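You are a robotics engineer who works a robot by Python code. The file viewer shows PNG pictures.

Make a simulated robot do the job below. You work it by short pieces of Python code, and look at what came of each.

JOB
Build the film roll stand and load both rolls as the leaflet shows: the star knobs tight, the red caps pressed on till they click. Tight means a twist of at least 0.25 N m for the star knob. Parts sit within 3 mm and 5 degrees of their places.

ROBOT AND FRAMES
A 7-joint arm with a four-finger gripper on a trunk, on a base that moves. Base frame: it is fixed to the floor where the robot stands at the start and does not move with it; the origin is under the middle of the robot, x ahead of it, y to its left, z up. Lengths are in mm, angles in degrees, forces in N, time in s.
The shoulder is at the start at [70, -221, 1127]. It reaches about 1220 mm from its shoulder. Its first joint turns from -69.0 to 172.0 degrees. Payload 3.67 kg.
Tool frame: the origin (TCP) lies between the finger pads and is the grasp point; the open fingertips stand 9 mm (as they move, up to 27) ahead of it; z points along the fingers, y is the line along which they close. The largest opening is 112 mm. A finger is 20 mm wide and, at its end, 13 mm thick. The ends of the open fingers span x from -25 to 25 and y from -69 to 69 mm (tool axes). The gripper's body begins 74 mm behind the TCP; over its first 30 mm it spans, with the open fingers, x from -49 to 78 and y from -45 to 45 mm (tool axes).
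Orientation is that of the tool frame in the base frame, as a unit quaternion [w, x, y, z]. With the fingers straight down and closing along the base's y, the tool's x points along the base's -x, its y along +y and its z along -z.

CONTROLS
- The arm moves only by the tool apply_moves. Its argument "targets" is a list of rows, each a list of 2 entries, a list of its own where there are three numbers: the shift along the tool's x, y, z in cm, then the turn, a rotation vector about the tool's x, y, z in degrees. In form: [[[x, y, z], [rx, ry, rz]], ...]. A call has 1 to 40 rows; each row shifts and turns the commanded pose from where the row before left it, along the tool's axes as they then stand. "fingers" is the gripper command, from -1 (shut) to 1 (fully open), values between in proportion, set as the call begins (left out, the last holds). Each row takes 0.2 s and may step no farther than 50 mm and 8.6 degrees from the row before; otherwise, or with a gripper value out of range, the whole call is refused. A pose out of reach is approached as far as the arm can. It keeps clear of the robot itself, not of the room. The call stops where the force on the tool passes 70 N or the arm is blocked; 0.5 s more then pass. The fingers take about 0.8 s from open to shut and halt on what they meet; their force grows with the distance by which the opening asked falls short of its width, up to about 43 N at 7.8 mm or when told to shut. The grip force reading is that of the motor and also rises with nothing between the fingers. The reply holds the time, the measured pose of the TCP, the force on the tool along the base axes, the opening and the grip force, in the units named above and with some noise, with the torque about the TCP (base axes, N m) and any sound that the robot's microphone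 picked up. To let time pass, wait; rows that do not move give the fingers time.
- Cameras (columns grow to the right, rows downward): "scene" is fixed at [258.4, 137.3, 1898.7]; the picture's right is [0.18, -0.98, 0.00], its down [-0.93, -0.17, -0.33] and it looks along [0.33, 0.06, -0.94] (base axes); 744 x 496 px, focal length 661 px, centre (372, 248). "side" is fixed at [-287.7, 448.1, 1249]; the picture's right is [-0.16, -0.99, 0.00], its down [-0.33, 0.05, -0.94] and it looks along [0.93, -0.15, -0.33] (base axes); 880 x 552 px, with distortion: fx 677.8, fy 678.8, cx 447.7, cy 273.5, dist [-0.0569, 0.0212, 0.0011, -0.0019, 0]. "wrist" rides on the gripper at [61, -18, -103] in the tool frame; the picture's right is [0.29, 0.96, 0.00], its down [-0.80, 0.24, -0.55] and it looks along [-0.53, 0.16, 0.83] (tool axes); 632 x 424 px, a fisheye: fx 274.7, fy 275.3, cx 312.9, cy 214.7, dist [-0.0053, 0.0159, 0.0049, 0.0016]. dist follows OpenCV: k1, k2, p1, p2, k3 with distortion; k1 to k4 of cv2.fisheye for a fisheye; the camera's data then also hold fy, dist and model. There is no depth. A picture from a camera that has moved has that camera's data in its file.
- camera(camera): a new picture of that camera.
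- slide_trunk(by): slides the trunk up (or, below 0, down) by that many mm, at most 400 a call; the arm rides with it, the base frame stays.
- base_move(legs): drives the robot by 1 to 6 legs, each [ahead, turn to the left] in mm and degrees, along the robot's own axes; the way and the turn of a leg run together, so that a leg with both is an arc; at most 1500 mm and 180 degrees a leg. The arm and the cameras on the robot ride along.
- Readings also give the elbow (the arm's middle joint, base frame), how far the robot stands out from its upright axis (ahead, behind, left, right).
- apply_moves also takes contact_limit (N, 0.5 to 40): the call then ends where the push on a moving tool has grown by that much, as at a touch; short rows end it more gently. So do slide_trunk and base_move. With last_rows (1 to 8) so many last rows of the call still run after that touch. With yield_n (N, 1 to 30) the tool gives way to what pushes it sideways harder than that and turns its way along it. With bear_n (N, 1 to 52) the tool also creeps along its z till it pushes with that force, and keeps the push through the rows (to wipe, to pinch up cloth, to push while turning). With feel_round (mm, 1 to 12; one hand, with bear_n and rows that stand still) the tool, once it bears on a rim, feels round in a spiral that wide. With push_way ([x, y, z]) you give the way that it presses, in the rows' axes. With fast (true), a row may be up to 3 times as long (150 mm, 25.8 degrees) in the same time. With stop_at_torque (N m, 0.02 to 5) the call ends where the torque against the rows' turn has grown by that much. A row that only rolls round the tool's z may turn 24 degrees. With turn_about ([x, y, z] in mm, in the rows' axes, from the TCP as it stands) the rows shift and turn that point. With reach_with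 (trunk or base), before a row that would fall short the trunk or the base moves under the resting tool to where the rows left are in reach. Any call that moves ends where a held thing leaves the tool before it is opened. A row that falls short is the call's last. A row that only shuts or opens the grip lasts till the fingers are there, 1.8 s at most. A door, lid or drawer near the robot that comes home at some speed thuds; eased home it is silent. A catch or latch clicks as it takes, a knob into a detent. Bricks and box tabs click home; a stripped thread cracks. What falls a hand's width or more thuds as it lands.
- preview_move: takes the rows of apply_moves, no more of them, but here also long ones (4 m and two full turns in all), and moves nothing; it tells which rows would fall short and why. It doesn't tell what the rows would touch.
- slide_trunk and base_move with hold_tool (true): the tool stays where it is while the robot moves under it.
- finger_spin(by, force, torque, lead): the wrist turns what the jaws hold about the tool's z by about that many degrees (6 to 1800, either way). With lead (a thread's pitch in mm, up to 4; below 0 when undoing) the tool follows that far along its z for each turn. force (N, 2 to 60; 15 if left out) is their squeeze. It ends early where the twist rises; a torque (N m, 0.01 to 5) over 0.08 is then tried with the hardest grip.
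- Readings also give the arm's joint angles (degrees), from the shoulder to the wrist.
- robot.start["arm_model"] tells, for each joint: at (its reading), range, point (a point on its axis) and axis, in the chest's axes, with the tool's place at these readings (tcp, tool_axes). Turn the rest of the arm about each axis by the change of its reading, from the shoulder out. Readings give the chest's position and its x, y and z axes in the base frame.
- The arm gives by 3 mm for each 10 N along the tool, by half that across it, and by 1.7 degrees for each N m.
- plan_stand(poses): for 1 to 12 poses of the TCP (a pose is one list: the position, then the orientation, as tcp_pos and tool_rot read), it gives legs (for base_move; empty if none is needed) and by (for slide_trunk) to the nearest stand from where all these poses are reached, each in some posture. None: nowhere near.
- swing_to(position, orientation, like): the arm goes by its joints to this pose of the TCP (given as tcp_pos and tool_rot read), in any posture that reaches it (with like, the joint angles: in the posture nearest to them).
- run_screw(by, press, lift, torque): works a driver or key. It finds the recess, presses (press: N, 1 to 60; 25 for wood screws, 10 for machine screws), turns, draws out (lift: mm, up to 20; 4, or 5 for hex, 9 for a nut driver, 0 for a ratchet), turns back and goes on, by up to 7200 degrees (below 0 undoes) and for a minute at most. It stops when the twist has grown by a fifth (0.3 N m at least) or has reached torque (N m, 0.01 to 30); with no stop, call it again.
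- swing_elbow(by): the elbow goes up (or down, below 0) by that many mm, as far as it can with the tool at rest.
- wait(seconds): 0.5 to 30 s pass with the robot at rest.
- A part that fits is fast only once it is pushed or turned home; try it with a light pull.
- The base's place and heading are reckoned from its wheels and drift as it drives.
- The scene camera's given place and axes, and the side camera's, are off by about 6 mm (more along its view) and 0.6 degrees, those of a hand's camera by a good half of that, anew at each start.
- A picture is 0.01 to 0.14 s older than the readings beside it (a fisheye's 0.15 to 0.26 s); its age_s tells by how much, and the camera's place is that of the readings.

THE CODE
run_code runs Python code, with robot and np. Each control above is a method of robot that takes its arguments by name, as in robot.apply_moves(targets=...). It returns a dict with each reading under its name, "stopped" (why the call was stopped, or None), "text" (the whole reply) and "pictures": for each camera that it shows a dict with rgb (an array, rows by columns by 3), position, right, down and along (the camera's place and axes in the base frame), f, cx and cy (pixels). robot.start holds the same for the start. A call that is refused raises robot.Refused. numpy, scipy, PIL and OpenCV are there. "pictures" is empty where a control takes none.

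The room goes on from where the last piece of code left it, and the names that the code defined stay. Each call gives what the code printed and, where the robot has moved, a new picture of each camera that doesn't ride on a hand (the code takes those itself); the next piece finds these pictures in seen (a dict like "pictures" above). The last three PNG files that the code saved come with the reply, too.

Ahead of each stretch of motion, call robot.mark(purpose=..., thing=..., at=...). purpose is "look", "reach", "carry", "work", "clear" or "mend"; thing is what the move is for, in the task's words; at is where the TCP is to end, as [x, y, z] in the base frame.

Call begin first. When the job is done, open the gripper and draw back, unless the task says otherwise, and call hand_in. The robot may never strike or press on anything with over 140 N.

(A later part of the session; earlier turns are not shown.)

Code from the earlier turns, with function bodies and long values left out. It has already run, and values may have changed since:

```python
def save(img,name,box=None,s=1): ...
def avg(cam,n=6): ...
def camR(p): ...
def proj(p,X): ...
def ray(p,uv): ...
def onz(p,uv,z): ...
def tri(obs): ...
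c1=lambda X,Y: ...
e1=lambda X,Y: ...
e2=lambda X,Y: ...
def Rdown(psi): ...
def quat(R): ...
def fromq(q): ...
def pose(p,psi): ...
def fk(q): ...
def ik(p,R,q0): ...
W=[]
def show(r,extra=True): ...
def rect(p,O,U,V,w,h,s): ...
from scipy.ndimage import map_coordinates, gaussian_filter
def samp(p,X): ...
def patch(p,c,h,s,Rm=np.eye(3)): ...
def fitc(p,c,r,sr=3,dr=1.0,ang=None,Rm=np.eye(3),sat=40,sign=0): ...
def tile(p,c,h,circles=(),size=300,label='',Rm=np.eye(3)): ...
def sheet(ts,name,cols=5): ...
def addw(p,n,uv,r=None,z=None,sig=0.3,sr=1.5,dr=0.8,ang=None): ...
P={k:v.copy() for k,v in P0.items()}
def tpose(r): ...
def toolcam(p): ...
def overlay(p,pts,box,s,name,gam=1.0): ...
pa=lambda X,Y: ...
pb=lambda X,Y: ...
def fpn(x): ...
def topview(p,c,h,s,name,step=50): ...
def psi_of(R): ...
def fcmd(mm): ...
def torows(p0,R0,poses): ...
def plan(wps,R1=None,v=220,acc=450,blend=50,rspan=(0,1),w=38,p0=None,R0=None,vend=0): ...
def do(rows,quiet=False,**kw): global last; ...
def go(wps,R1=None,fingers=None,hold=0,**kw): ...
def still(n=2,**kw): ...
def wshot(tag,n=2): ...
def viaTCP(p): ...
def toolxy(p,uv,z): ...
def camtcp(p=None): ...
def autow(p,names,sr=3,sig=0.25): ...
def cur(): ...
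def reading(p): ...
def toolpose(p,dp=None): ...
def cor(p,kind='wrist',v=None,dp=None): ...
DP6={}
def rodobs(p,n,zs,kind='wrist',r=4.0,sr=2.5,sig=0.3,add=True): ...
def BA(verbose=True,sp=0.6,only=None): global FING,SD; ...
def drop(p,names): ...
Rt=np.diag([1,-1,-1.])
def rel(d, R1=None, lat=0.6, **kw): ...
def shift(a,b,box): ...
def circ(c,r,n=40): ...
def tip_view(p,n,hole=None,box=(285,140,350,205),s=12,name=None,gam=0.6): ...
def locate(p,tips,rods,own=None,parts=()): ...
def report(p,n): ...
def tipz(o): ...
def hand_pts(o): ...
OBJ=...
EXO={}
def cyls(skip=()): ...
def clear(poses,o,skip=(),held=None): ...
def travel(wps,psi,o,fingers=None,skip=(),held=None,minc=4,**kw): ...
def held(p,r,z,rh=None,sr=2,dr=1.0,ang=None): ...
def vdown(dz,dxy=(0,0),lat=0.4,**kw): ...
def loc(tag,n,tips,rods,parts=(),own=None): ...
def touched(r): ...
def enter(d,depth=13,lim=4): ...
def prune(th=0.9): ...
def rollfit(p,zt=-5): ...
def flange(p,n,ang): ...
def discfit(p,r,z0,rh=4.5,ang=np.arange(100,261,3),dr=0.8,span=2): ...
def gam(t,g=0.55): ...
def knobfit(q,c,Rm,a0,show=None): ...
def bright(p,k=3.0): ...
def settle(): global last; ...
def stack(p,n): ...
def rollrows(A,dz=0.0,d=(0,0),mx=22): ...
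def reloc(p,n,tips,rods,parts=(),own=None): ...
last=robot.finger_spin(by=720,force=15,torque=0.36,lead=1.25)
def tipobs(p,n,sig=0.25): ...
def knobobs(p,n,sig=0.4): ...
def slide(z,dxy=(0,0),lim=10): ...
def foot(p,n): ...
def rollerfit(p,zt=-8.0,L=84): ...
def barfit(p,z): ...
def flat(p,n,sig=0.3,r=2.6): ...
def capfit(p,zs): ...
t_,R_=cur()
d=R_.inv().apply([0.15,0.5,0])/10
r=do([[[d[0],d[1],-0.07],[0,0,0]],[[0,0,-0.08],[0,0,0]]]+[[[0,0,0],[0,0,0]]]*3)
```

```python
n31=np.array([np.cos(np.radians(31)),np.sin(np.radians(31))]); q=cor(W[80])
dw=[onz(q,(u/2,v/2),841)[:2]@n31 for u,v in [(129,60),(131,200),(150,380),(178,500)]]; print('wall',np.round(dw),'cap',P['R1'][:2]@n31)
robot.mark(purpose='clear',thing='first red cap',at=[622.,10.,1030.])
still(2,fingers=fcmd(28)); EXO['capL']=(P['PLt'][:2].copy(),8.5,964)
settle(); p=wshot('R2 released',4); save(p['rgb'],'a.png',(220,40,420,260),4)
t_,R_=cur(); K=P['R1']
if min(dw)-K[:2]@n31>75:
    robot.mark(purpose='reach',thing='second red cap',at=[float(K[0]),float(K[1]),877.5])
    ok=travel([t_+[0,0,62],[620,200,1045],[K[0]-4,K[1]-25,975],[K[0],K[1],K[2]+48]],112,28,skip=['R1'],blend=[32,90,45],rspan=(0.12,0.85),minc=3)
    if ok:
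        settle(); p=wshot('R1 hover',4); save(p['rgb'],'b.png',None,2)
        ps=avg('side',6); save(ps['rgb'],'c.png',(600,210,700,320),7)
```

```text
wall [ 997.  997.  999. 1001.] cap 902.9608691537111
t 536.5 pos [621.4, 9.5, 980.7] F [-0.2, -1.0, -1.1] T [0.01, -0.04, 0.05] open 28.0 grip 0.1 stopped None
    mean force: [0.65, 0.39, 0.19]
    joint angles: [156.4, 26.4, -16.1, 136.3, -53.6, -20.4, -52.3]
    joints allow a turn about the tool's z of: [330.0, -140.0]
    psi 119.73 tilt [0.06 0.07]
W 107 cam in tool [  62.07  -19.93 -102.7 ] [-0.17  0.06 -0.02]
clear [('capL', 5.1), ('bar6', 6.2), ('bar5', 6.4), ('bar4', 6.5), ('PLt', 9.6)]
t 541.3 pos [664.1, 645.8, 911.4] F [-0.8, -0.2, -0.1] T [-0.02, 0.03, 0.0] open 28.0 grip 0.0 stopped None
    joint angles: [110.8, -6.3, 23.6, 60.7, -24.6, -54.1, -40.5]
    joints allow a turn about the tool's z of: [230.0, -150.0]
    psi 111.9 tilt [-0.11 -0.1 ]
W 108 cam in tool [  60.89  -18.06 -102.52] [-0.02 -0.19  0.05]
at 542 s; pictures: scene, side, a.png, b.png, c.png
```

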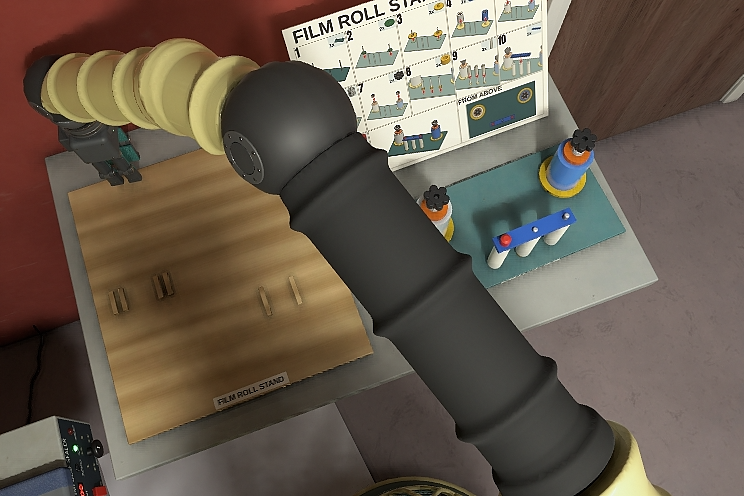

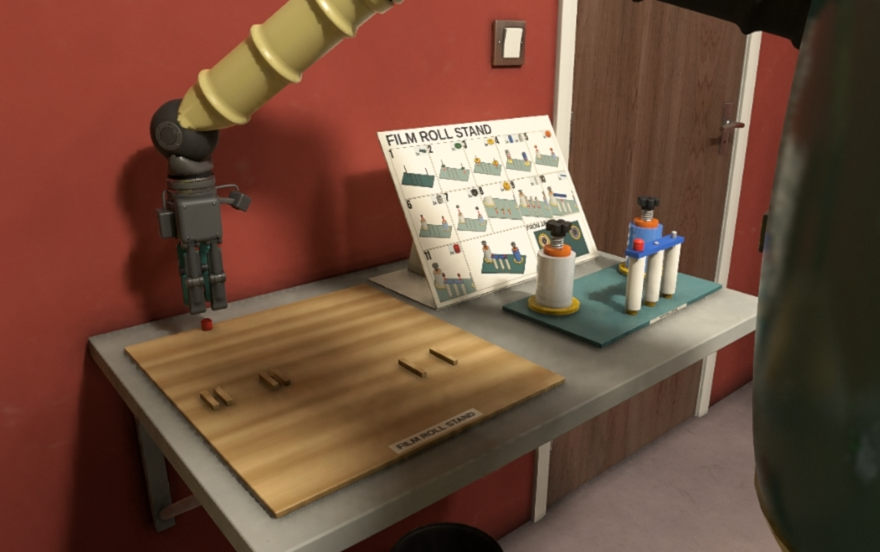

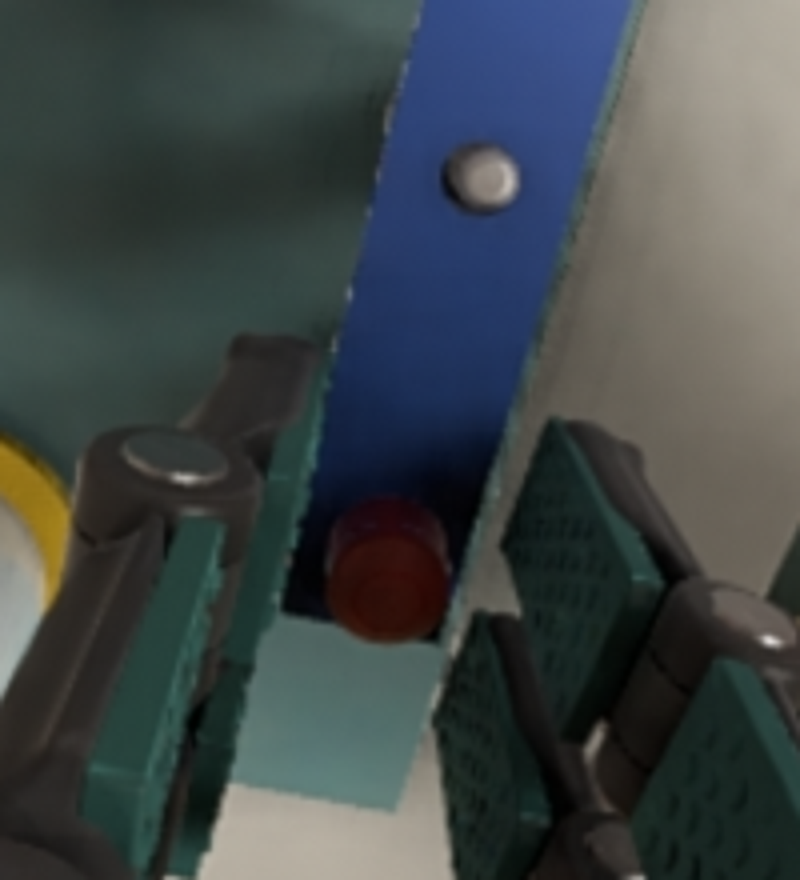

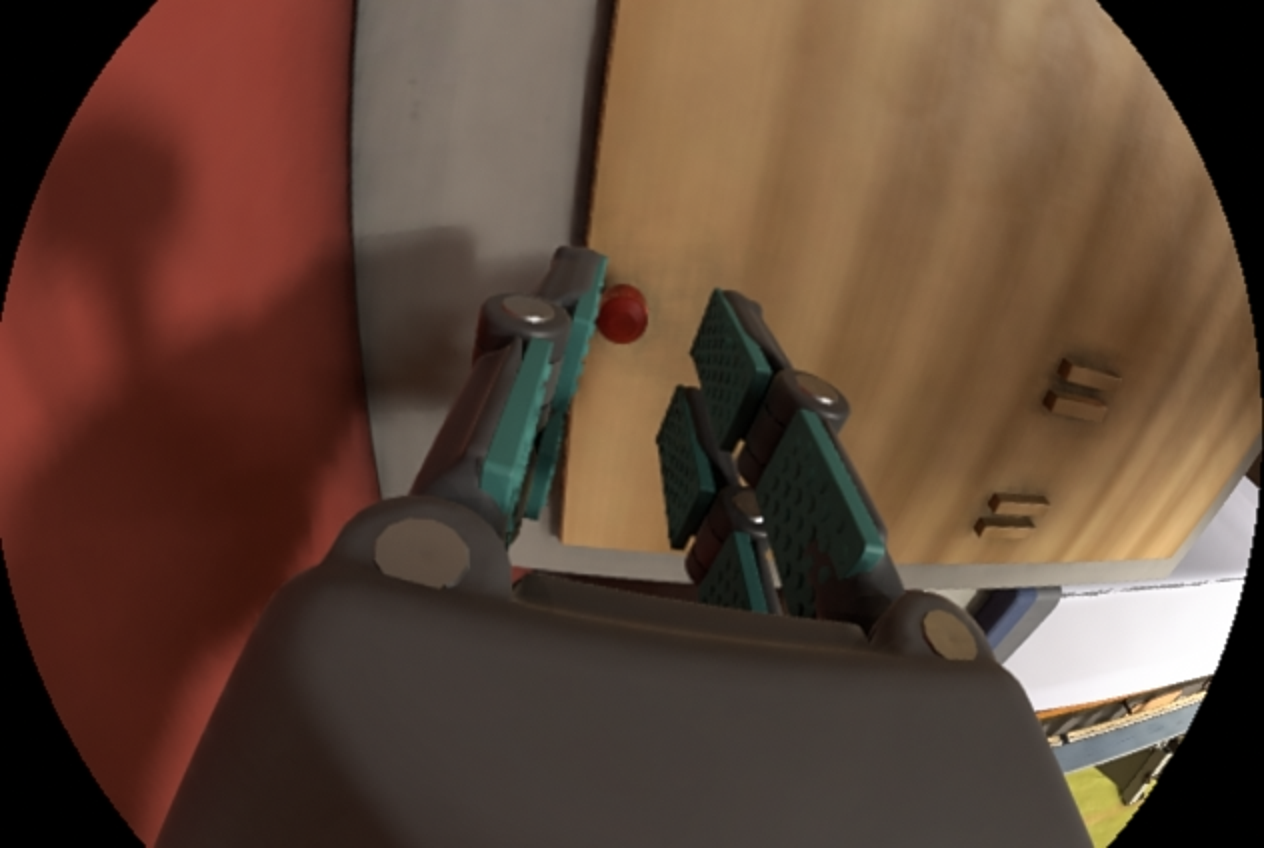

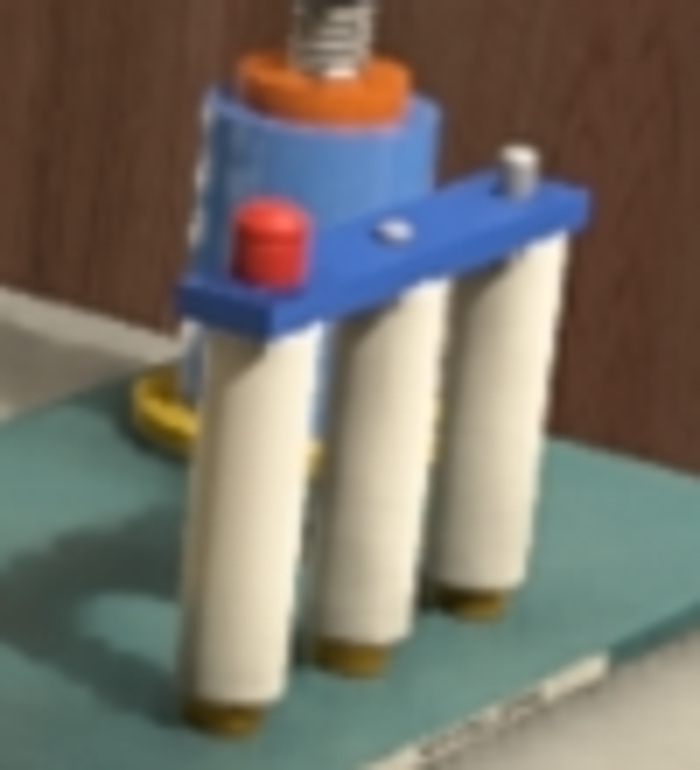

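```python
p7=W[107]; tipobs(p7,'PMt'); BA(False,sp=1.0); e7=report(p7,'PLt'); capfit(p7,18.5)
q=bright(cor(p),1.5); tb,Rb=toolpose(p); c,rr,sc=fitc(q,[P['R1'][0],P['R1'][1],858.4],8,sr=4,dr=0.2); print(c,rr,sc,Rb.T@(c-tb))
ts=[gam(tile(q,c,14,[(c,rr)],350,Rm=Rb@Rt),0.7)]
t_,R_=cur(); d=c+[0,0,19.0]-tb
if abs(rr-8)<0.6:
    go([t_+[d[0],d[1],d[2]*0.6],t_+d],112,blend=8,v=70,acc=200,rspan=(0,0.7)); print(cur()[0])
    settle(); p0=wshot('R1 low',3); zs=toolpose(p0)[0][2]-858.2; c0,cb0,t2=capfit(p0,zs); ts+=t2
sheet(ts,'a.png',4)
```

```text
chi2/n 0.51 wrist [-2.18  1.05 -3.74 -0.04  0.14 -0.41] sd [0.12 0.26 0.44 0.02 0.03 0.03] cam in tool [  61.52  -20.44 -107.19]
PLt in tool [-0.31  0.58 21.28] tool [622.93   9.79 980.27] tilt [0.06 0.07]
shoulder [-1.32  1.13 18.5 ] 1.63 bottom [-1.43  1.26 29.7 ] 1.29
[667.   647.65 858.4 ] 7.960119047619047 1.6700008249127352 [-1.13 -3.01 52.6 ]
t 543.0 pos [665.9, 649.7, 877.3] F [0.0, -0.1, 0.3] T [0.02, 0.0, 0.02] open 28.0 grip 0.0 stopped None
    joint angles: [107.9, -6.8, 23.0, 58.7, -25.0, -53.0, -41.1]
    joints allow a turn about the tool's z of: [230.0, -140.0]
    psi 112.32 tilt [-0.13 -0.03]
[665.92 648.81 877.23]
W 109 cam in tool [  62.61  -17.38 -103.48] [-0.07 -0.01  0.1 ]
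shoulder [-0.42  0.22 19.18] 1.21 bottom [ 0.55  0.26 30.38] 1.09
at 543 s; pictures: scene, side, a.png
```

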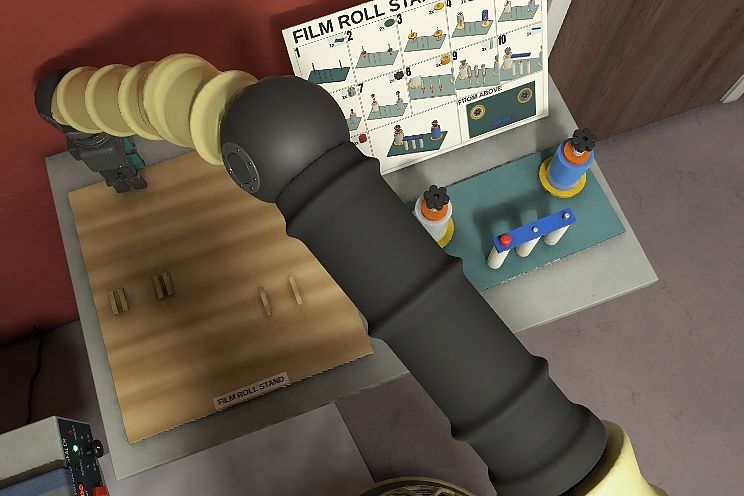

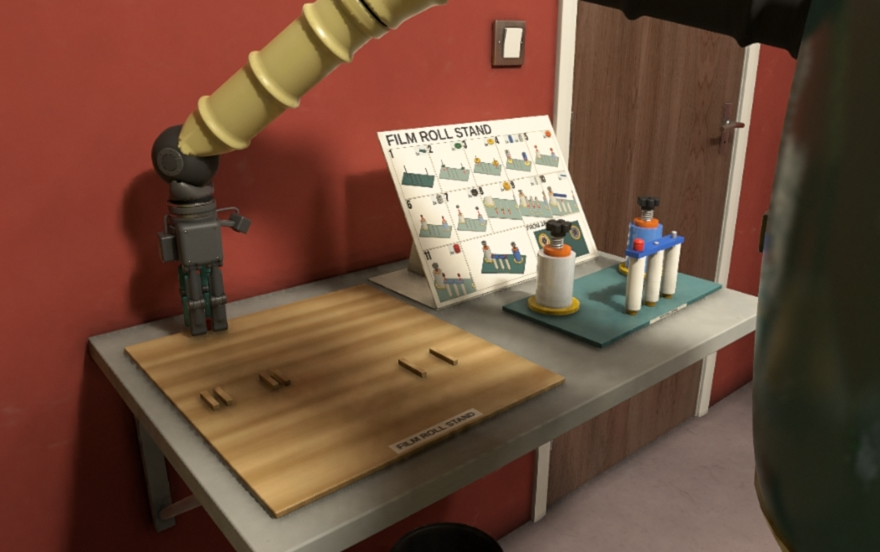

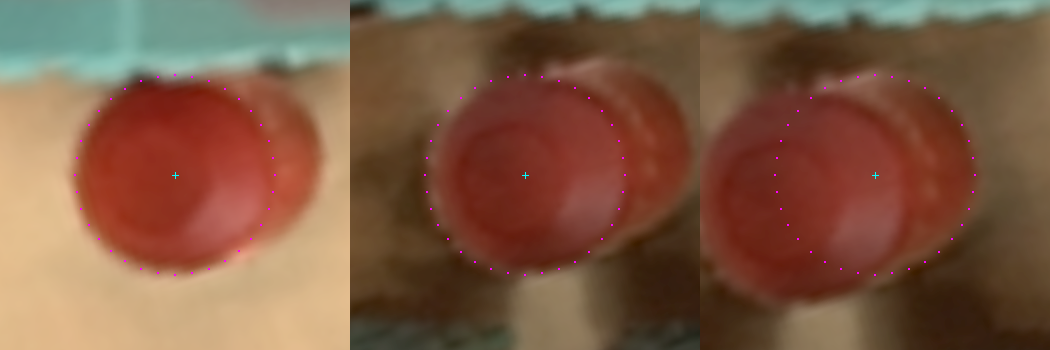

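```python
still(2,fingers=-1); show(last)
if 10<last['opening']<16:
    OBJ.pop('R1'); hk=np.array([-0.2,0.1]); t_,R_=cur(); S=P['PRt']; zg=t_[2]
    robot.mark(purpose='carry',thing='second red cap',at=[float(S[0]),float(S[1]),981.])
    psi=108; tgt=np.array([S[0],S[1],1011.])-Rdown(psi).apply([hk[0],hk[1],0])
    ok=travel([t_+[0,0,85],[640,260,1052],[tgt[0],tgt[1],1052],tgt],psi,12,held=(8.5,31),blend=[60,80,24],minc=8)
    if ok:
        settle(); p=wshot('R1 over PR',4)
        overlay(cor(p),np.array([P[n] for n in ['KR','PLt','PMt','PRt']]),(0,0,632,424),2,'b.png')
        ts=[knobobs(p,'KR')]; c,cb,t2=capfit(p,18.5); sheet([t.resize((350,350)) for t in ts]+t2,'a.png',4); print(zg)
```

```text
t 544.2 pos [666.0, 649.9, 877.0] F [-0.9, 0.4, 0.3] T [-0.02, -0.02, 0.01] open 11.7 grip 42.5 stopped None
    mean force: [-0.16, -0.07, 0.16]
    joint angles: [107.8, -6.8, 23.0, 58.7, -25.0, -53.0, -41.1]
    joints allow a turn about the tool's z of: [230.0, -140.0]
    psi 112.32 tilt [-0.13 -0.02]
t 544.2 pos [666.0, 649.9, 877.0] F [-0.9, 0.4, 0.3] T [-0.02, -0.02, 0.01] open 11.7 grip 42.5 stopped None
    mean force: [-0.16, -0.07, 0.16]
    joint angles: [107.8, -6.8, 23.0, 58.7, -25.0, -53.0, -41.1]
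    joints allow a turn about the tool's z of: [230.0, -140.0]
clear [('PRt', 21.1), ('bar0', 30.0), ('bar1', 30.0), ('bar2', 32.6), ('knobL', 33.0)]
t 549.2 pos [676.8, -80.0, 1010.0] F [-0.3, 0.8, 0.7] T [-0.03, 0.01, 0.01] open 11.1 grip 42.7 stopped None
    joint angles: [165.2, 31.0, -28.3, 131.7, -45.8, -26.3, -60.9]
    joints allow a turn about the tool's z of: [340.0, -120.0]
    psi 108.1 tilt [0.2  0.12]
W 110 cam in tool [  61.26  -18.21 -103.27] [0.05 0.02 0.08]
shoulder [-0.21  0.24 18.5 ] 1.22 bottom [-0.72 -0.3  29.7 ] 1.09
876.9805588099669
at 550 s; pictures: scene, side, b.png, a.png
```

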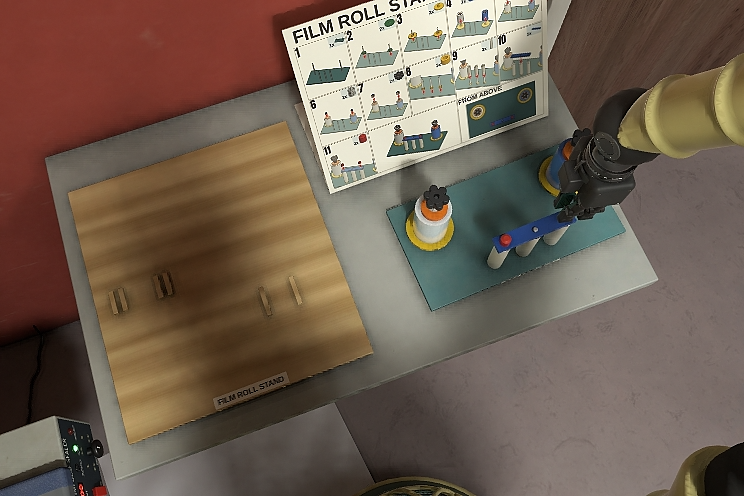

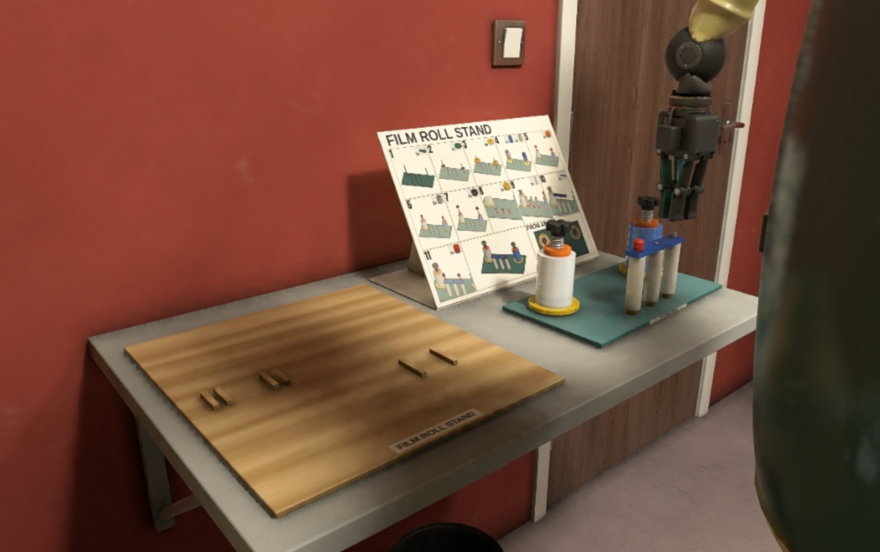

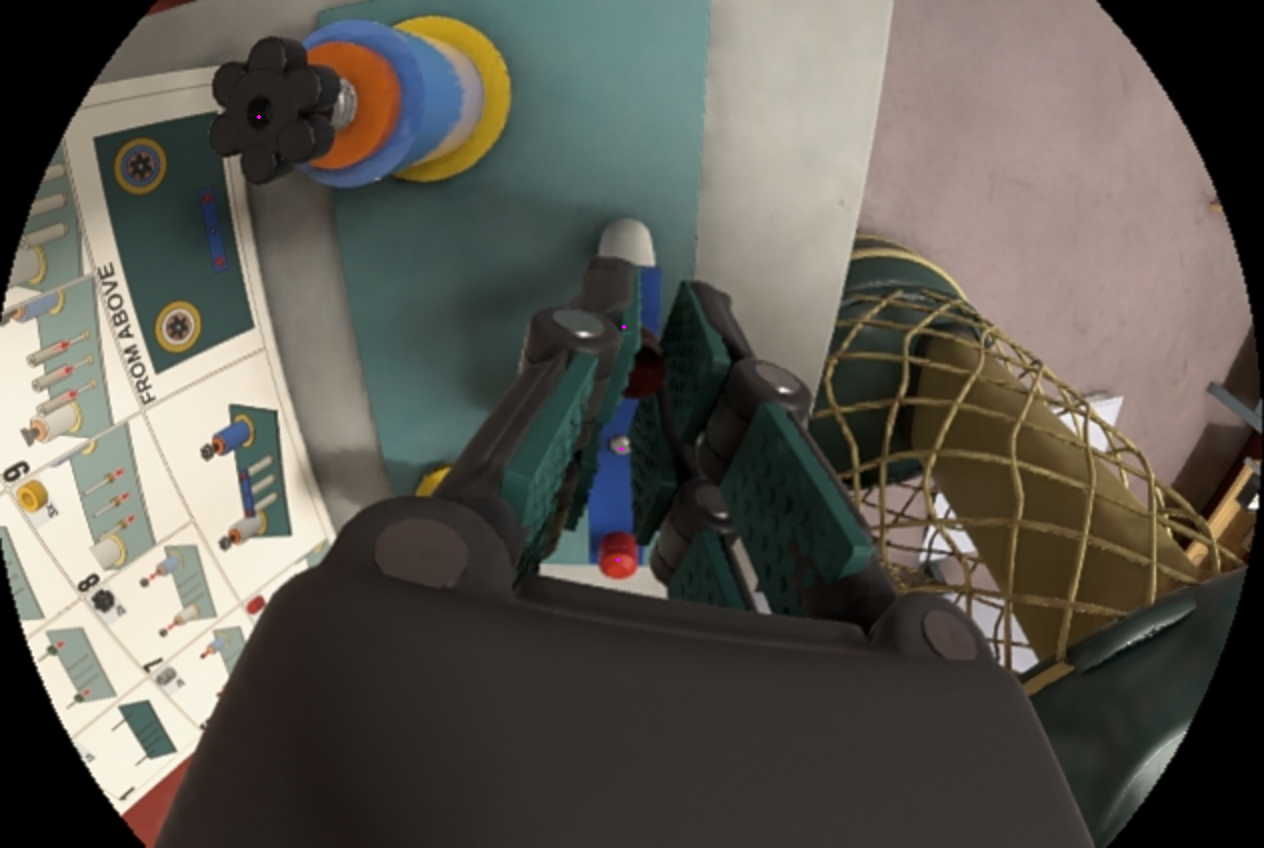

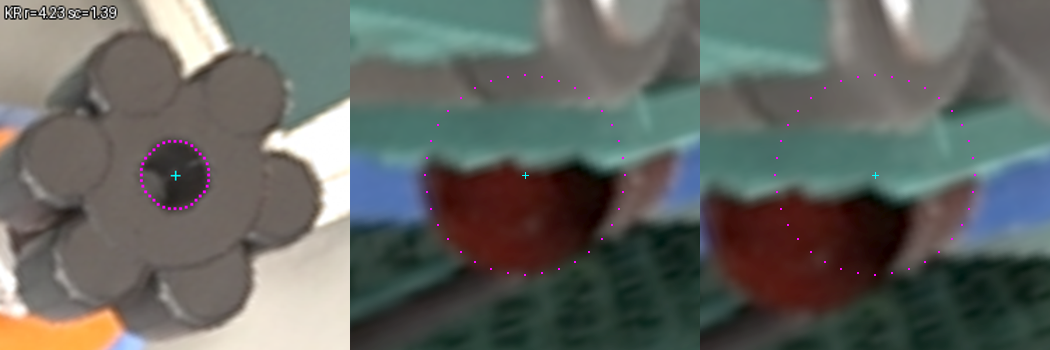

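```python
def tipobs2(p,n,sig=0.35,sr=3.5):
    q=cor(p); c,rr,sc=fitc(q,P[n]-[0,0,0.3],3.7,sr=sr,dr=0.1); addw(p,n,proj(q,c+[0,0,0.3])[0],sig=sig)
    return tile(q,c,14,[(c,rr)],250,f'{n} r={rr:.2f} sc={sc:.2f}')
ts=[tipobs2(p,'PMt')]; BA(False,sp=1.0); e=report(p,'PRt'); print(DP6[id(p)]); hk=np.array([-0.1,0.0])
vdown(e[2]-36,e[:2]-hk,v=50,acc=150); settle()
p=wshot('R1 over PR b',4); ts+=[tipobs2(p,'PMt',sr=2.5),knobobs(p,'KR')]; BA(False,sp=1.0); e=report(p,'PRt'); print(DP6[id(p)]); sheet(ts,'a.png',7)
overlay(cor(p),np.array([P[n] for n in ['KR','PLt','PMt','PRt']]),(80,10,400,320),3,'b.png');
```

```text
chi2/n 0.51 wrist [-2.19  1.05 -3.73 -0.04  0.14 -0.41] sd [0.12 0.26 0.44 0.02 0.03 0.03] cam in tool [  61.51  -20.44 -107.18]
PRt in tool [-1.62 -2.19 51.47] tool [ 676.8   -79.4  1010.35] tilt [0.2  0.13]
[-0.35  0.71  0.44  0.    0.    0.01]
t 550.7 pos [678.0, -75.6, 995.6] F [0.2, -0.1, 0.0] T [-0.01, 0.0, -0.03] open 11.1 grip 42.4 stopped None
    joint angles: [162.8, 31.1, -27.8, 131.4, -46.4, -24.3, -60.1]
    joints allow a turn about the tool's z of: [340.0, -120.0]
    psi 108.23 tilt [0.17 0.11]
W 111 cam in tool [  61.66  -18.77 -102.92] [0.03 0.09 0.23]
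chi2/n 0.52 wrist [-2.18  1.05 -3.72 -0.05  0.13 -0.41] sd [0.12 0.26 0.44 0.02 0.03 0.03] cam in tool [  61.5   -20.43 -107.18]
PRt in tool [-0.59 -1.07 37.11] tool [677.63 -77.93 996.02] tilt [0.17 0.02]
[-0.58 -2.14  0.55 -0.04 -0.04  0.15]
at 551 s; pictures: scene, side, a.png, b.png
```

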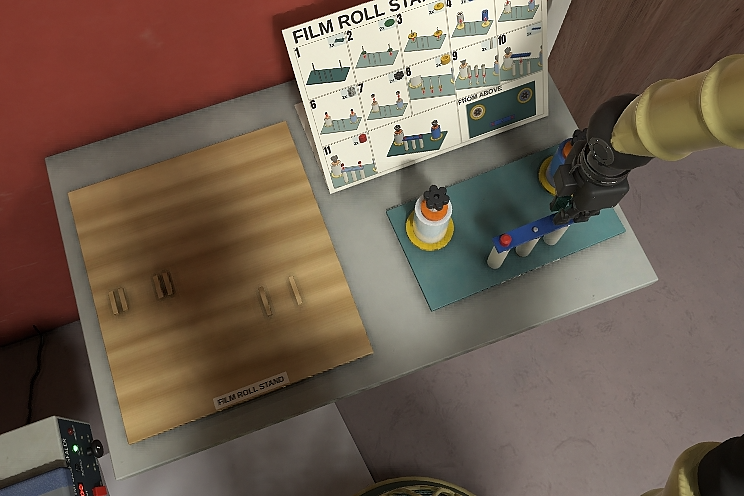

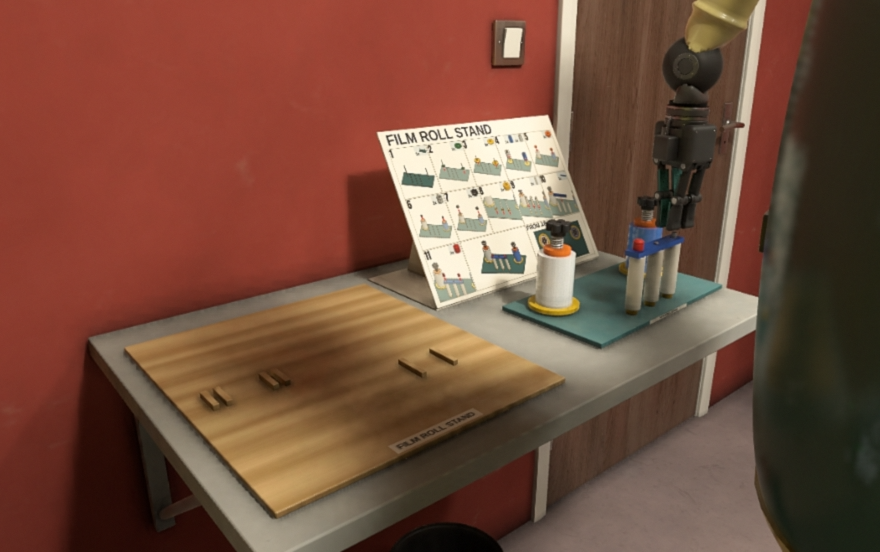

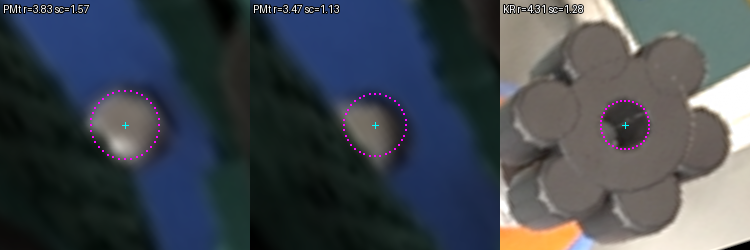

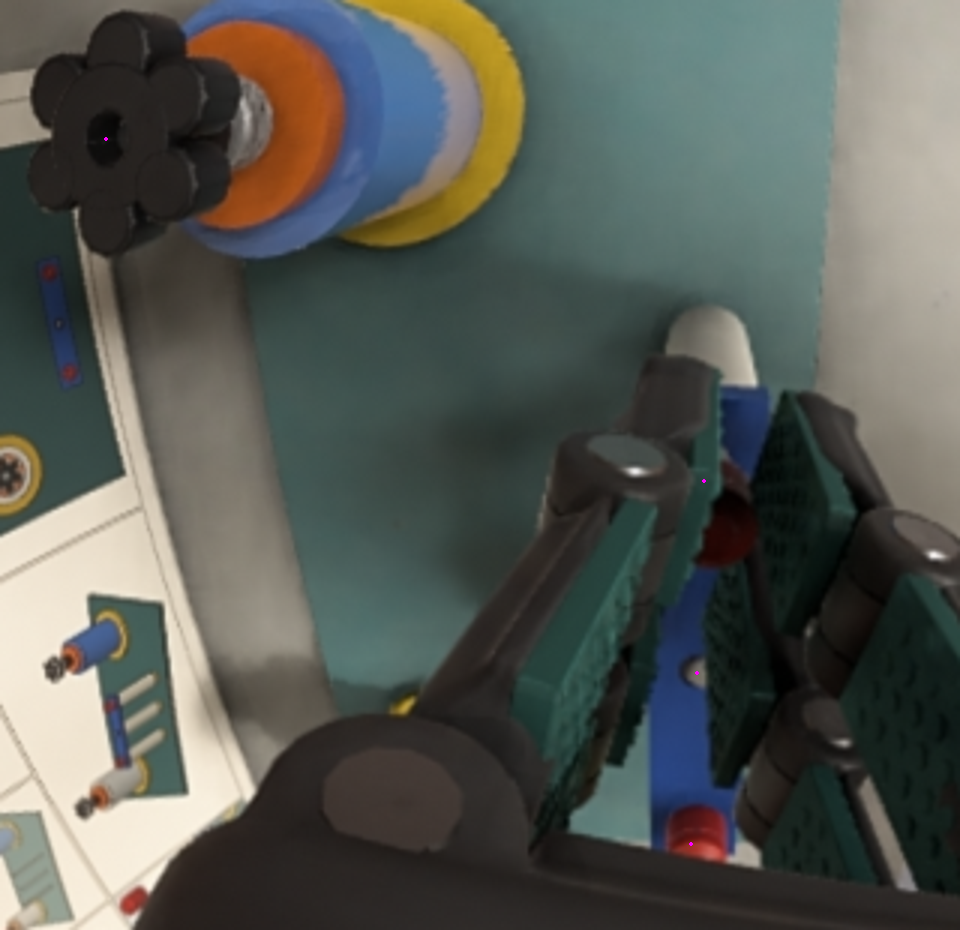

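```python
drop(p,['PMt']); BA(False,sp=1.0); e=report(p,'PRt'); print(DP6[id(p)])
def baredge(p,xs,side):
    q=cor(p); u=(P['PLt']-P['PRt']); u[2]=0; u/=np.linalg.norm(u); n=np.array([u[1],-u[0],0])*side; c=np.r_[P['PMt'][:2],949.4]
    ss=np.arange(7,17,0.05); X=c+np.linspace(*xs,9)[:,None,None]*u+ss[None,:,None]*n
    I=samp(q,X).mean(0); b=(I[:,2]-I[:,1])/I.sum(1); g=gaussian_filter(b,6,order=1); return round(ss[np.argmin(g)],2)
for k in (110,111): print(k,'back edge',baredge(W[k],(20,45),1),'front edge',baredge(W[k],(-63,-57),-1))
print(105,baredge(W[105],(-20,20),1),baredge(W[105],(-20,20),-1),107,baredge(W[107],(-20,20),1),baredge(W[107],(-20,20),-1))
```

```text
chi2/n 0.51 wrist [-2.18  1.05 -3.74 -0.04  0.14 -0.41] sd [0.12 0.26 0.44 0.02 0.03 0.03] cam in tool [  61.52  -20.44 -107.19]
PRt in tool [ 0.11  0.09 36.44] tool [678.52 -76.95 995.35] tilt [0.13 0.06]
[ 0.31 -1.15 -0.12 -0.    0.   -0.01]
110 back edge 12.8 front edge 11.2
111 back edge 12.55 front edge 12.0
105 12.7 11.45 107 13.1 10.85
at 551 s; pictures: none, as the robot has not moved
```

```python
r=enter([0.2,0.3],depth=16,lim=4); z=cur()[0][2]; print(cur()[0])
if z<984.5:
    robot.mark(purpose='work',thing='second red cap',at=[678.5,-77.,980.5])
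    r=do([[[0,0,0.15],[0,0,0]]]*7,contact_limit=26); print(cur()[0])
```

```text
t 553.4 pos [678.9, -78.7, 982.5] F [0.6, 0.6, 0.0] T [0.0, 0.01, 0.02] open 11.1 grip 42.9 stopped stopped in row 8: the force on the tool changed by as much as was asked; the commanded pose now lies on the row's line, as far along as the tool got
    joint angles: [161.0, 31.2, -27.9, 131.3, -47.0, -22.6, -59.8]
    joints allow a turn about the tool's z of: [340.0, -130.0]
    stopped in row 8: the force on the tool changed by as much as was asked; the commanded pose now lies on the row's line, as far along as the tool got
    psi 108.05 tilt [0.22 0.07]
[679.22 -78.1  982.42]
t 555.1 pos [678.3, -77.4, 981.0] F [-0.8, -2.3, 25.0] T [-0.11, 0.08, -0.04] open 11.1 grip 42.9 stopped None
    joint angles: [160.5, 31.2, -27.8, 131.1, -47.0, -22.4, -59.7]
    joints allow a turn about the tool's z of: [340.0, -130.0]
    heard: snap
    psi 108.22 tilt [ 0.36 -0.08]
[679.61 -77.43 981.01]
at 555 s; pictures: scene, side
```

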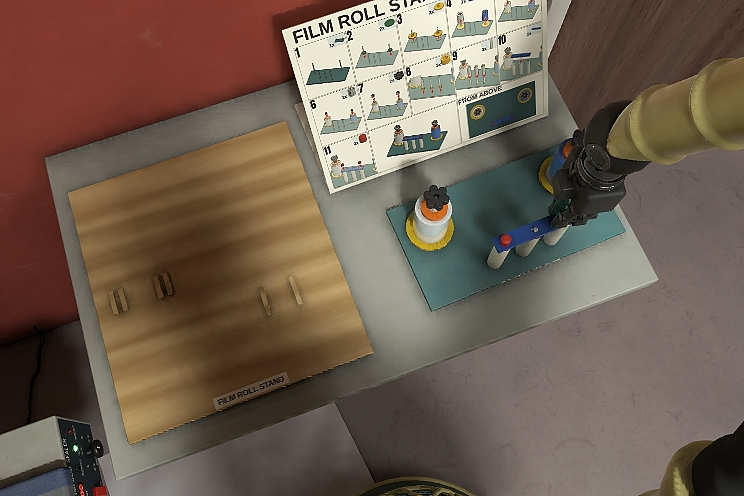

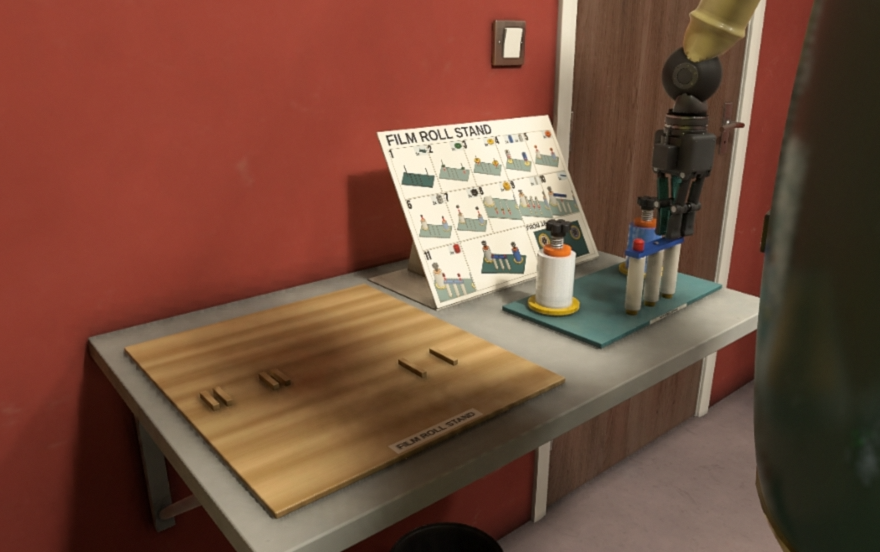

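```python
r=do([[[0,0,-a],[0,0,0]] for a in (0.25,0.3,0.22,0.13,0.08)]+[[[0,0,0],[0,0,0]]]*3); print(cur()[0])
```

```text
t 556.8 pos [678.3, -77.4, 980.9] F [2.4, -1.8, -2.1] T [-0.16, 0.03, -0.04] open 11.1 grip 42.8 stopped None
    mean force: [2.07, -2.05, -1.69]
    joint angles: [160.7, 31.0, -27.7, 131.3, -46.9, -22.6, -59.7]
    joints allow a turn about the tool's z of: [340.0, -130.0]
    psi 108.2 tilt [ 0.06 -0.2 ]
[678.74 -77.36 981.43]
at 557 s; pictures: scene, side
```

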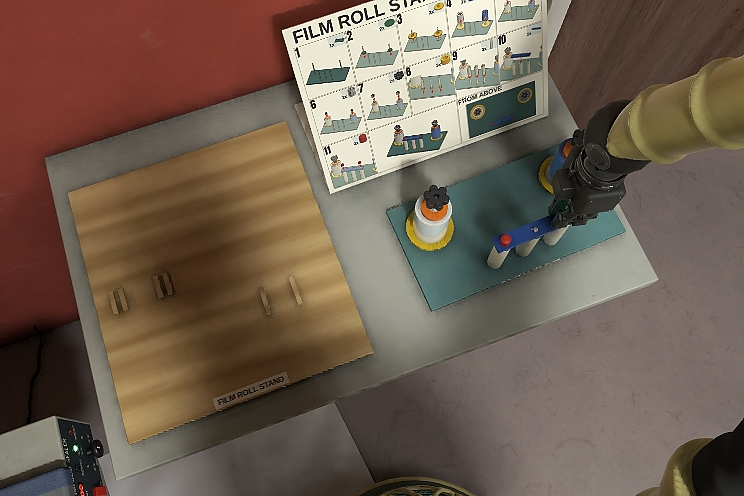

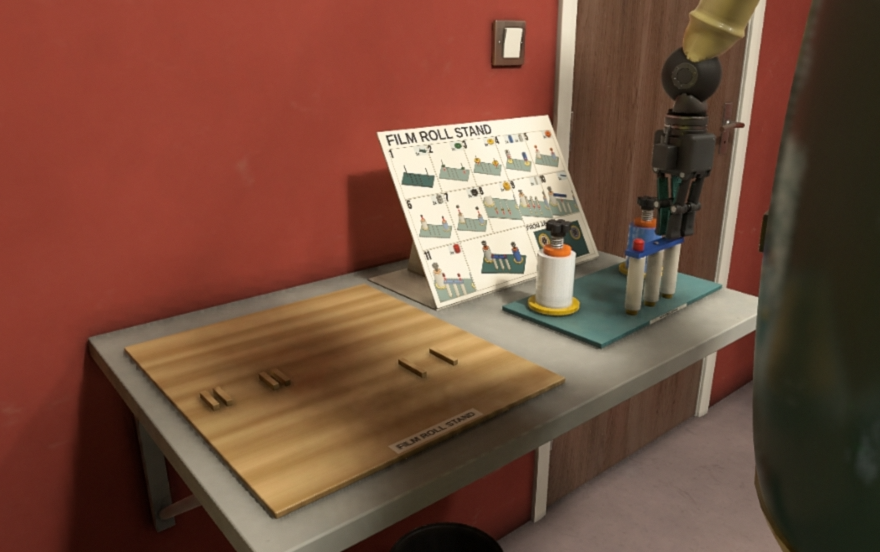

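```python
t_,R_=cur(); d=R_.inv().apply([0.25,-0.25,0])/10
r=do([[[d[0],d[1],-0.08],[0,0,0]]]+[[[0,0,0],[0,0,0]]]*3); print(cur()[0])
fz=float(r['text'].split('mean force: [')[1].split(']')[0].split(',')[2])
if fz<-2.5 and cur()[0][2]<982.5:
    robot.mark(purpose='clear',thing='second red cap',at=[625.,-150.,1110.])
    still(2,fingers=fcmd(40)); EXO['capR']=(P['PRt'][:2].copy(),8.5,964)
    t_,R_=cur()
    ok=travel([t_+[0,0,75],[625,-150,1110]],108,60,fingers=112,blend=[35],minc=3,v=160,acc=350)
    settle(); p=wshot('final',4); save(p['rgb'],'b.png',None,2)
    ps=avg('side',8); save(ps['rgb'],'c.png',(490,180,740,360),5)
    sc=avg('scene',8); save(sc['rgb'],'a.png',(370,110,640,320),4.5)
```

```text
t 557.7 pos [678.3, -77.4, 980.9] F [-0.9, -2.5, -1.5] T [-0.12, 0.12, 0.03] open 11.1 grip 42.7 stopped None
    mean force: [-0.3, -2.1, -2.08]
    joint angles: [160.7, 31.2, -27.7, 131.2, -46.8, -22.8, -59.8]
    joints allow a turn about the tool's z of: [340.0, -130.0]
    psi 108.17 tilt [-0.06 -0.18]
[679.14 -77.06 980.76]
at 558 s; pictures: scene, side
```

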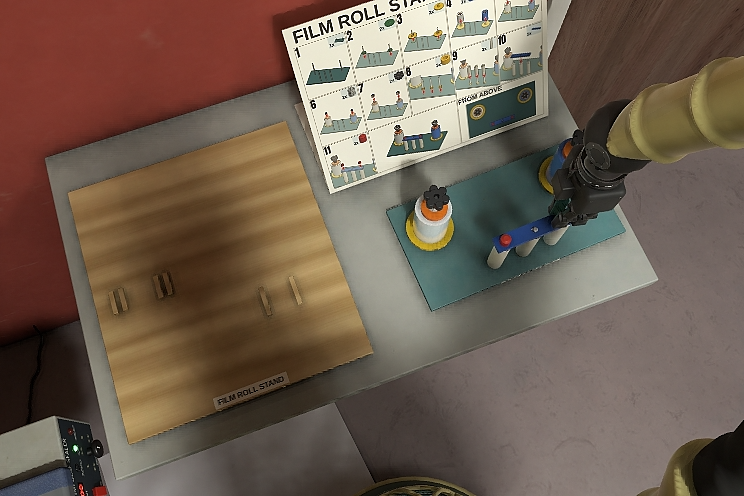

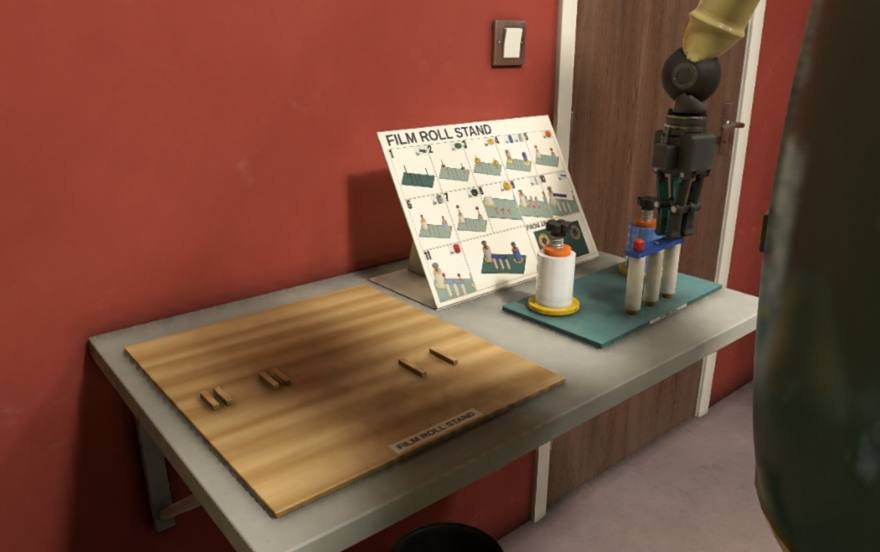

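```python
r=do([[[0,0,-0.1],[0,0,0]]]+[[[0,0,0],[0,0,0]]]*3); print(cur()[0])
fz=float(r['text'].split('mean force: [')[1].split(']')[0].split(',')[2])
if fz<-2.5 and cur()[0][2]<982.3:
    robot.mark(purpose='clear',thing='second red cap',at=[680.,-165.,1100.])
    still(2,fingers=fcmd(40)); EXO['capR']=(P['PRt'][:2].copy(),8.5,964)
    t_,R_=cur()
    ok=travel([t_+[0,0,70],[680,-165,1100]],108,112,fingers=112,blend=[35],minc=8,v=160,acc=350)
    settle(); p=wshot('final',4); save(p['rgb'],'b.png',None,2)
    ps=avg('side',8); save(ps['rgb'],'c.png',(490,180,740,360),5)
    sc=avg('scene',8); save(sc['rgb'],'a.png',(370,110,640,320),4.5)
```

```text
t 558.6 pos [678.4, -77.4, 981.0] F [-0.6, -2.7, -4.5] T [-0.1, 0.13, 0.05] open 11.1 grip 43.2 stopped None
    mean force: [-1.07, -2.51, -4.4]
    joint angles: [160.7, 31.2, -27.7, 131.2, -46.8, -22.8, -59.8]
    joints allow a turn about the tool's z of: [340.0, -130.0]
    psi 108.17 tilt [-0.06 -0.18]
[679.18 -77.06 980.82]
t 560.2 pos [679.4, -77.2, 981.8] F [0.0, -0.2, -0.1] T [-0.03, -0.06, -0.01] open 40.3 grip 0.1 stopped None
    mean force: [0.48, -0.68, -0.75]
    joint angles: [160.7, 31.2, -27.5, 131.1, -46.7, -23.1, -59.9]
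    joints allow a turn about the tool's z of: [340.0, -130.0]
    psi 108.26 tilt [-0.19 -0.26]
clear [('knobR', 24.6), ('discR', 36.7), ('rollR', 39.7), ('SRt', 41.2), ('bar2', 43.0)]
t 562.3 pos [677.4, -164.2, 1102.6] F [-0.1, 0.1, 0.1] T [-0.02, 0.01, 0.02] open 111.7 grip 0.0 stopped None
    joint angles: [169.5, 15.8, -45.0, 130.5, -5.9, -30.9, -107.8]
    joints allow a turn about the tool's z of: [350.0, -60.0]
    psi 107.62 tilt [0.33 0.52]
W 112 cam in tool [  62.21  -18.59 -102.68] [-0.14  0.01  0.  ]
at 563 s; pictures: scene, side, b.png, c.png, a.png
```

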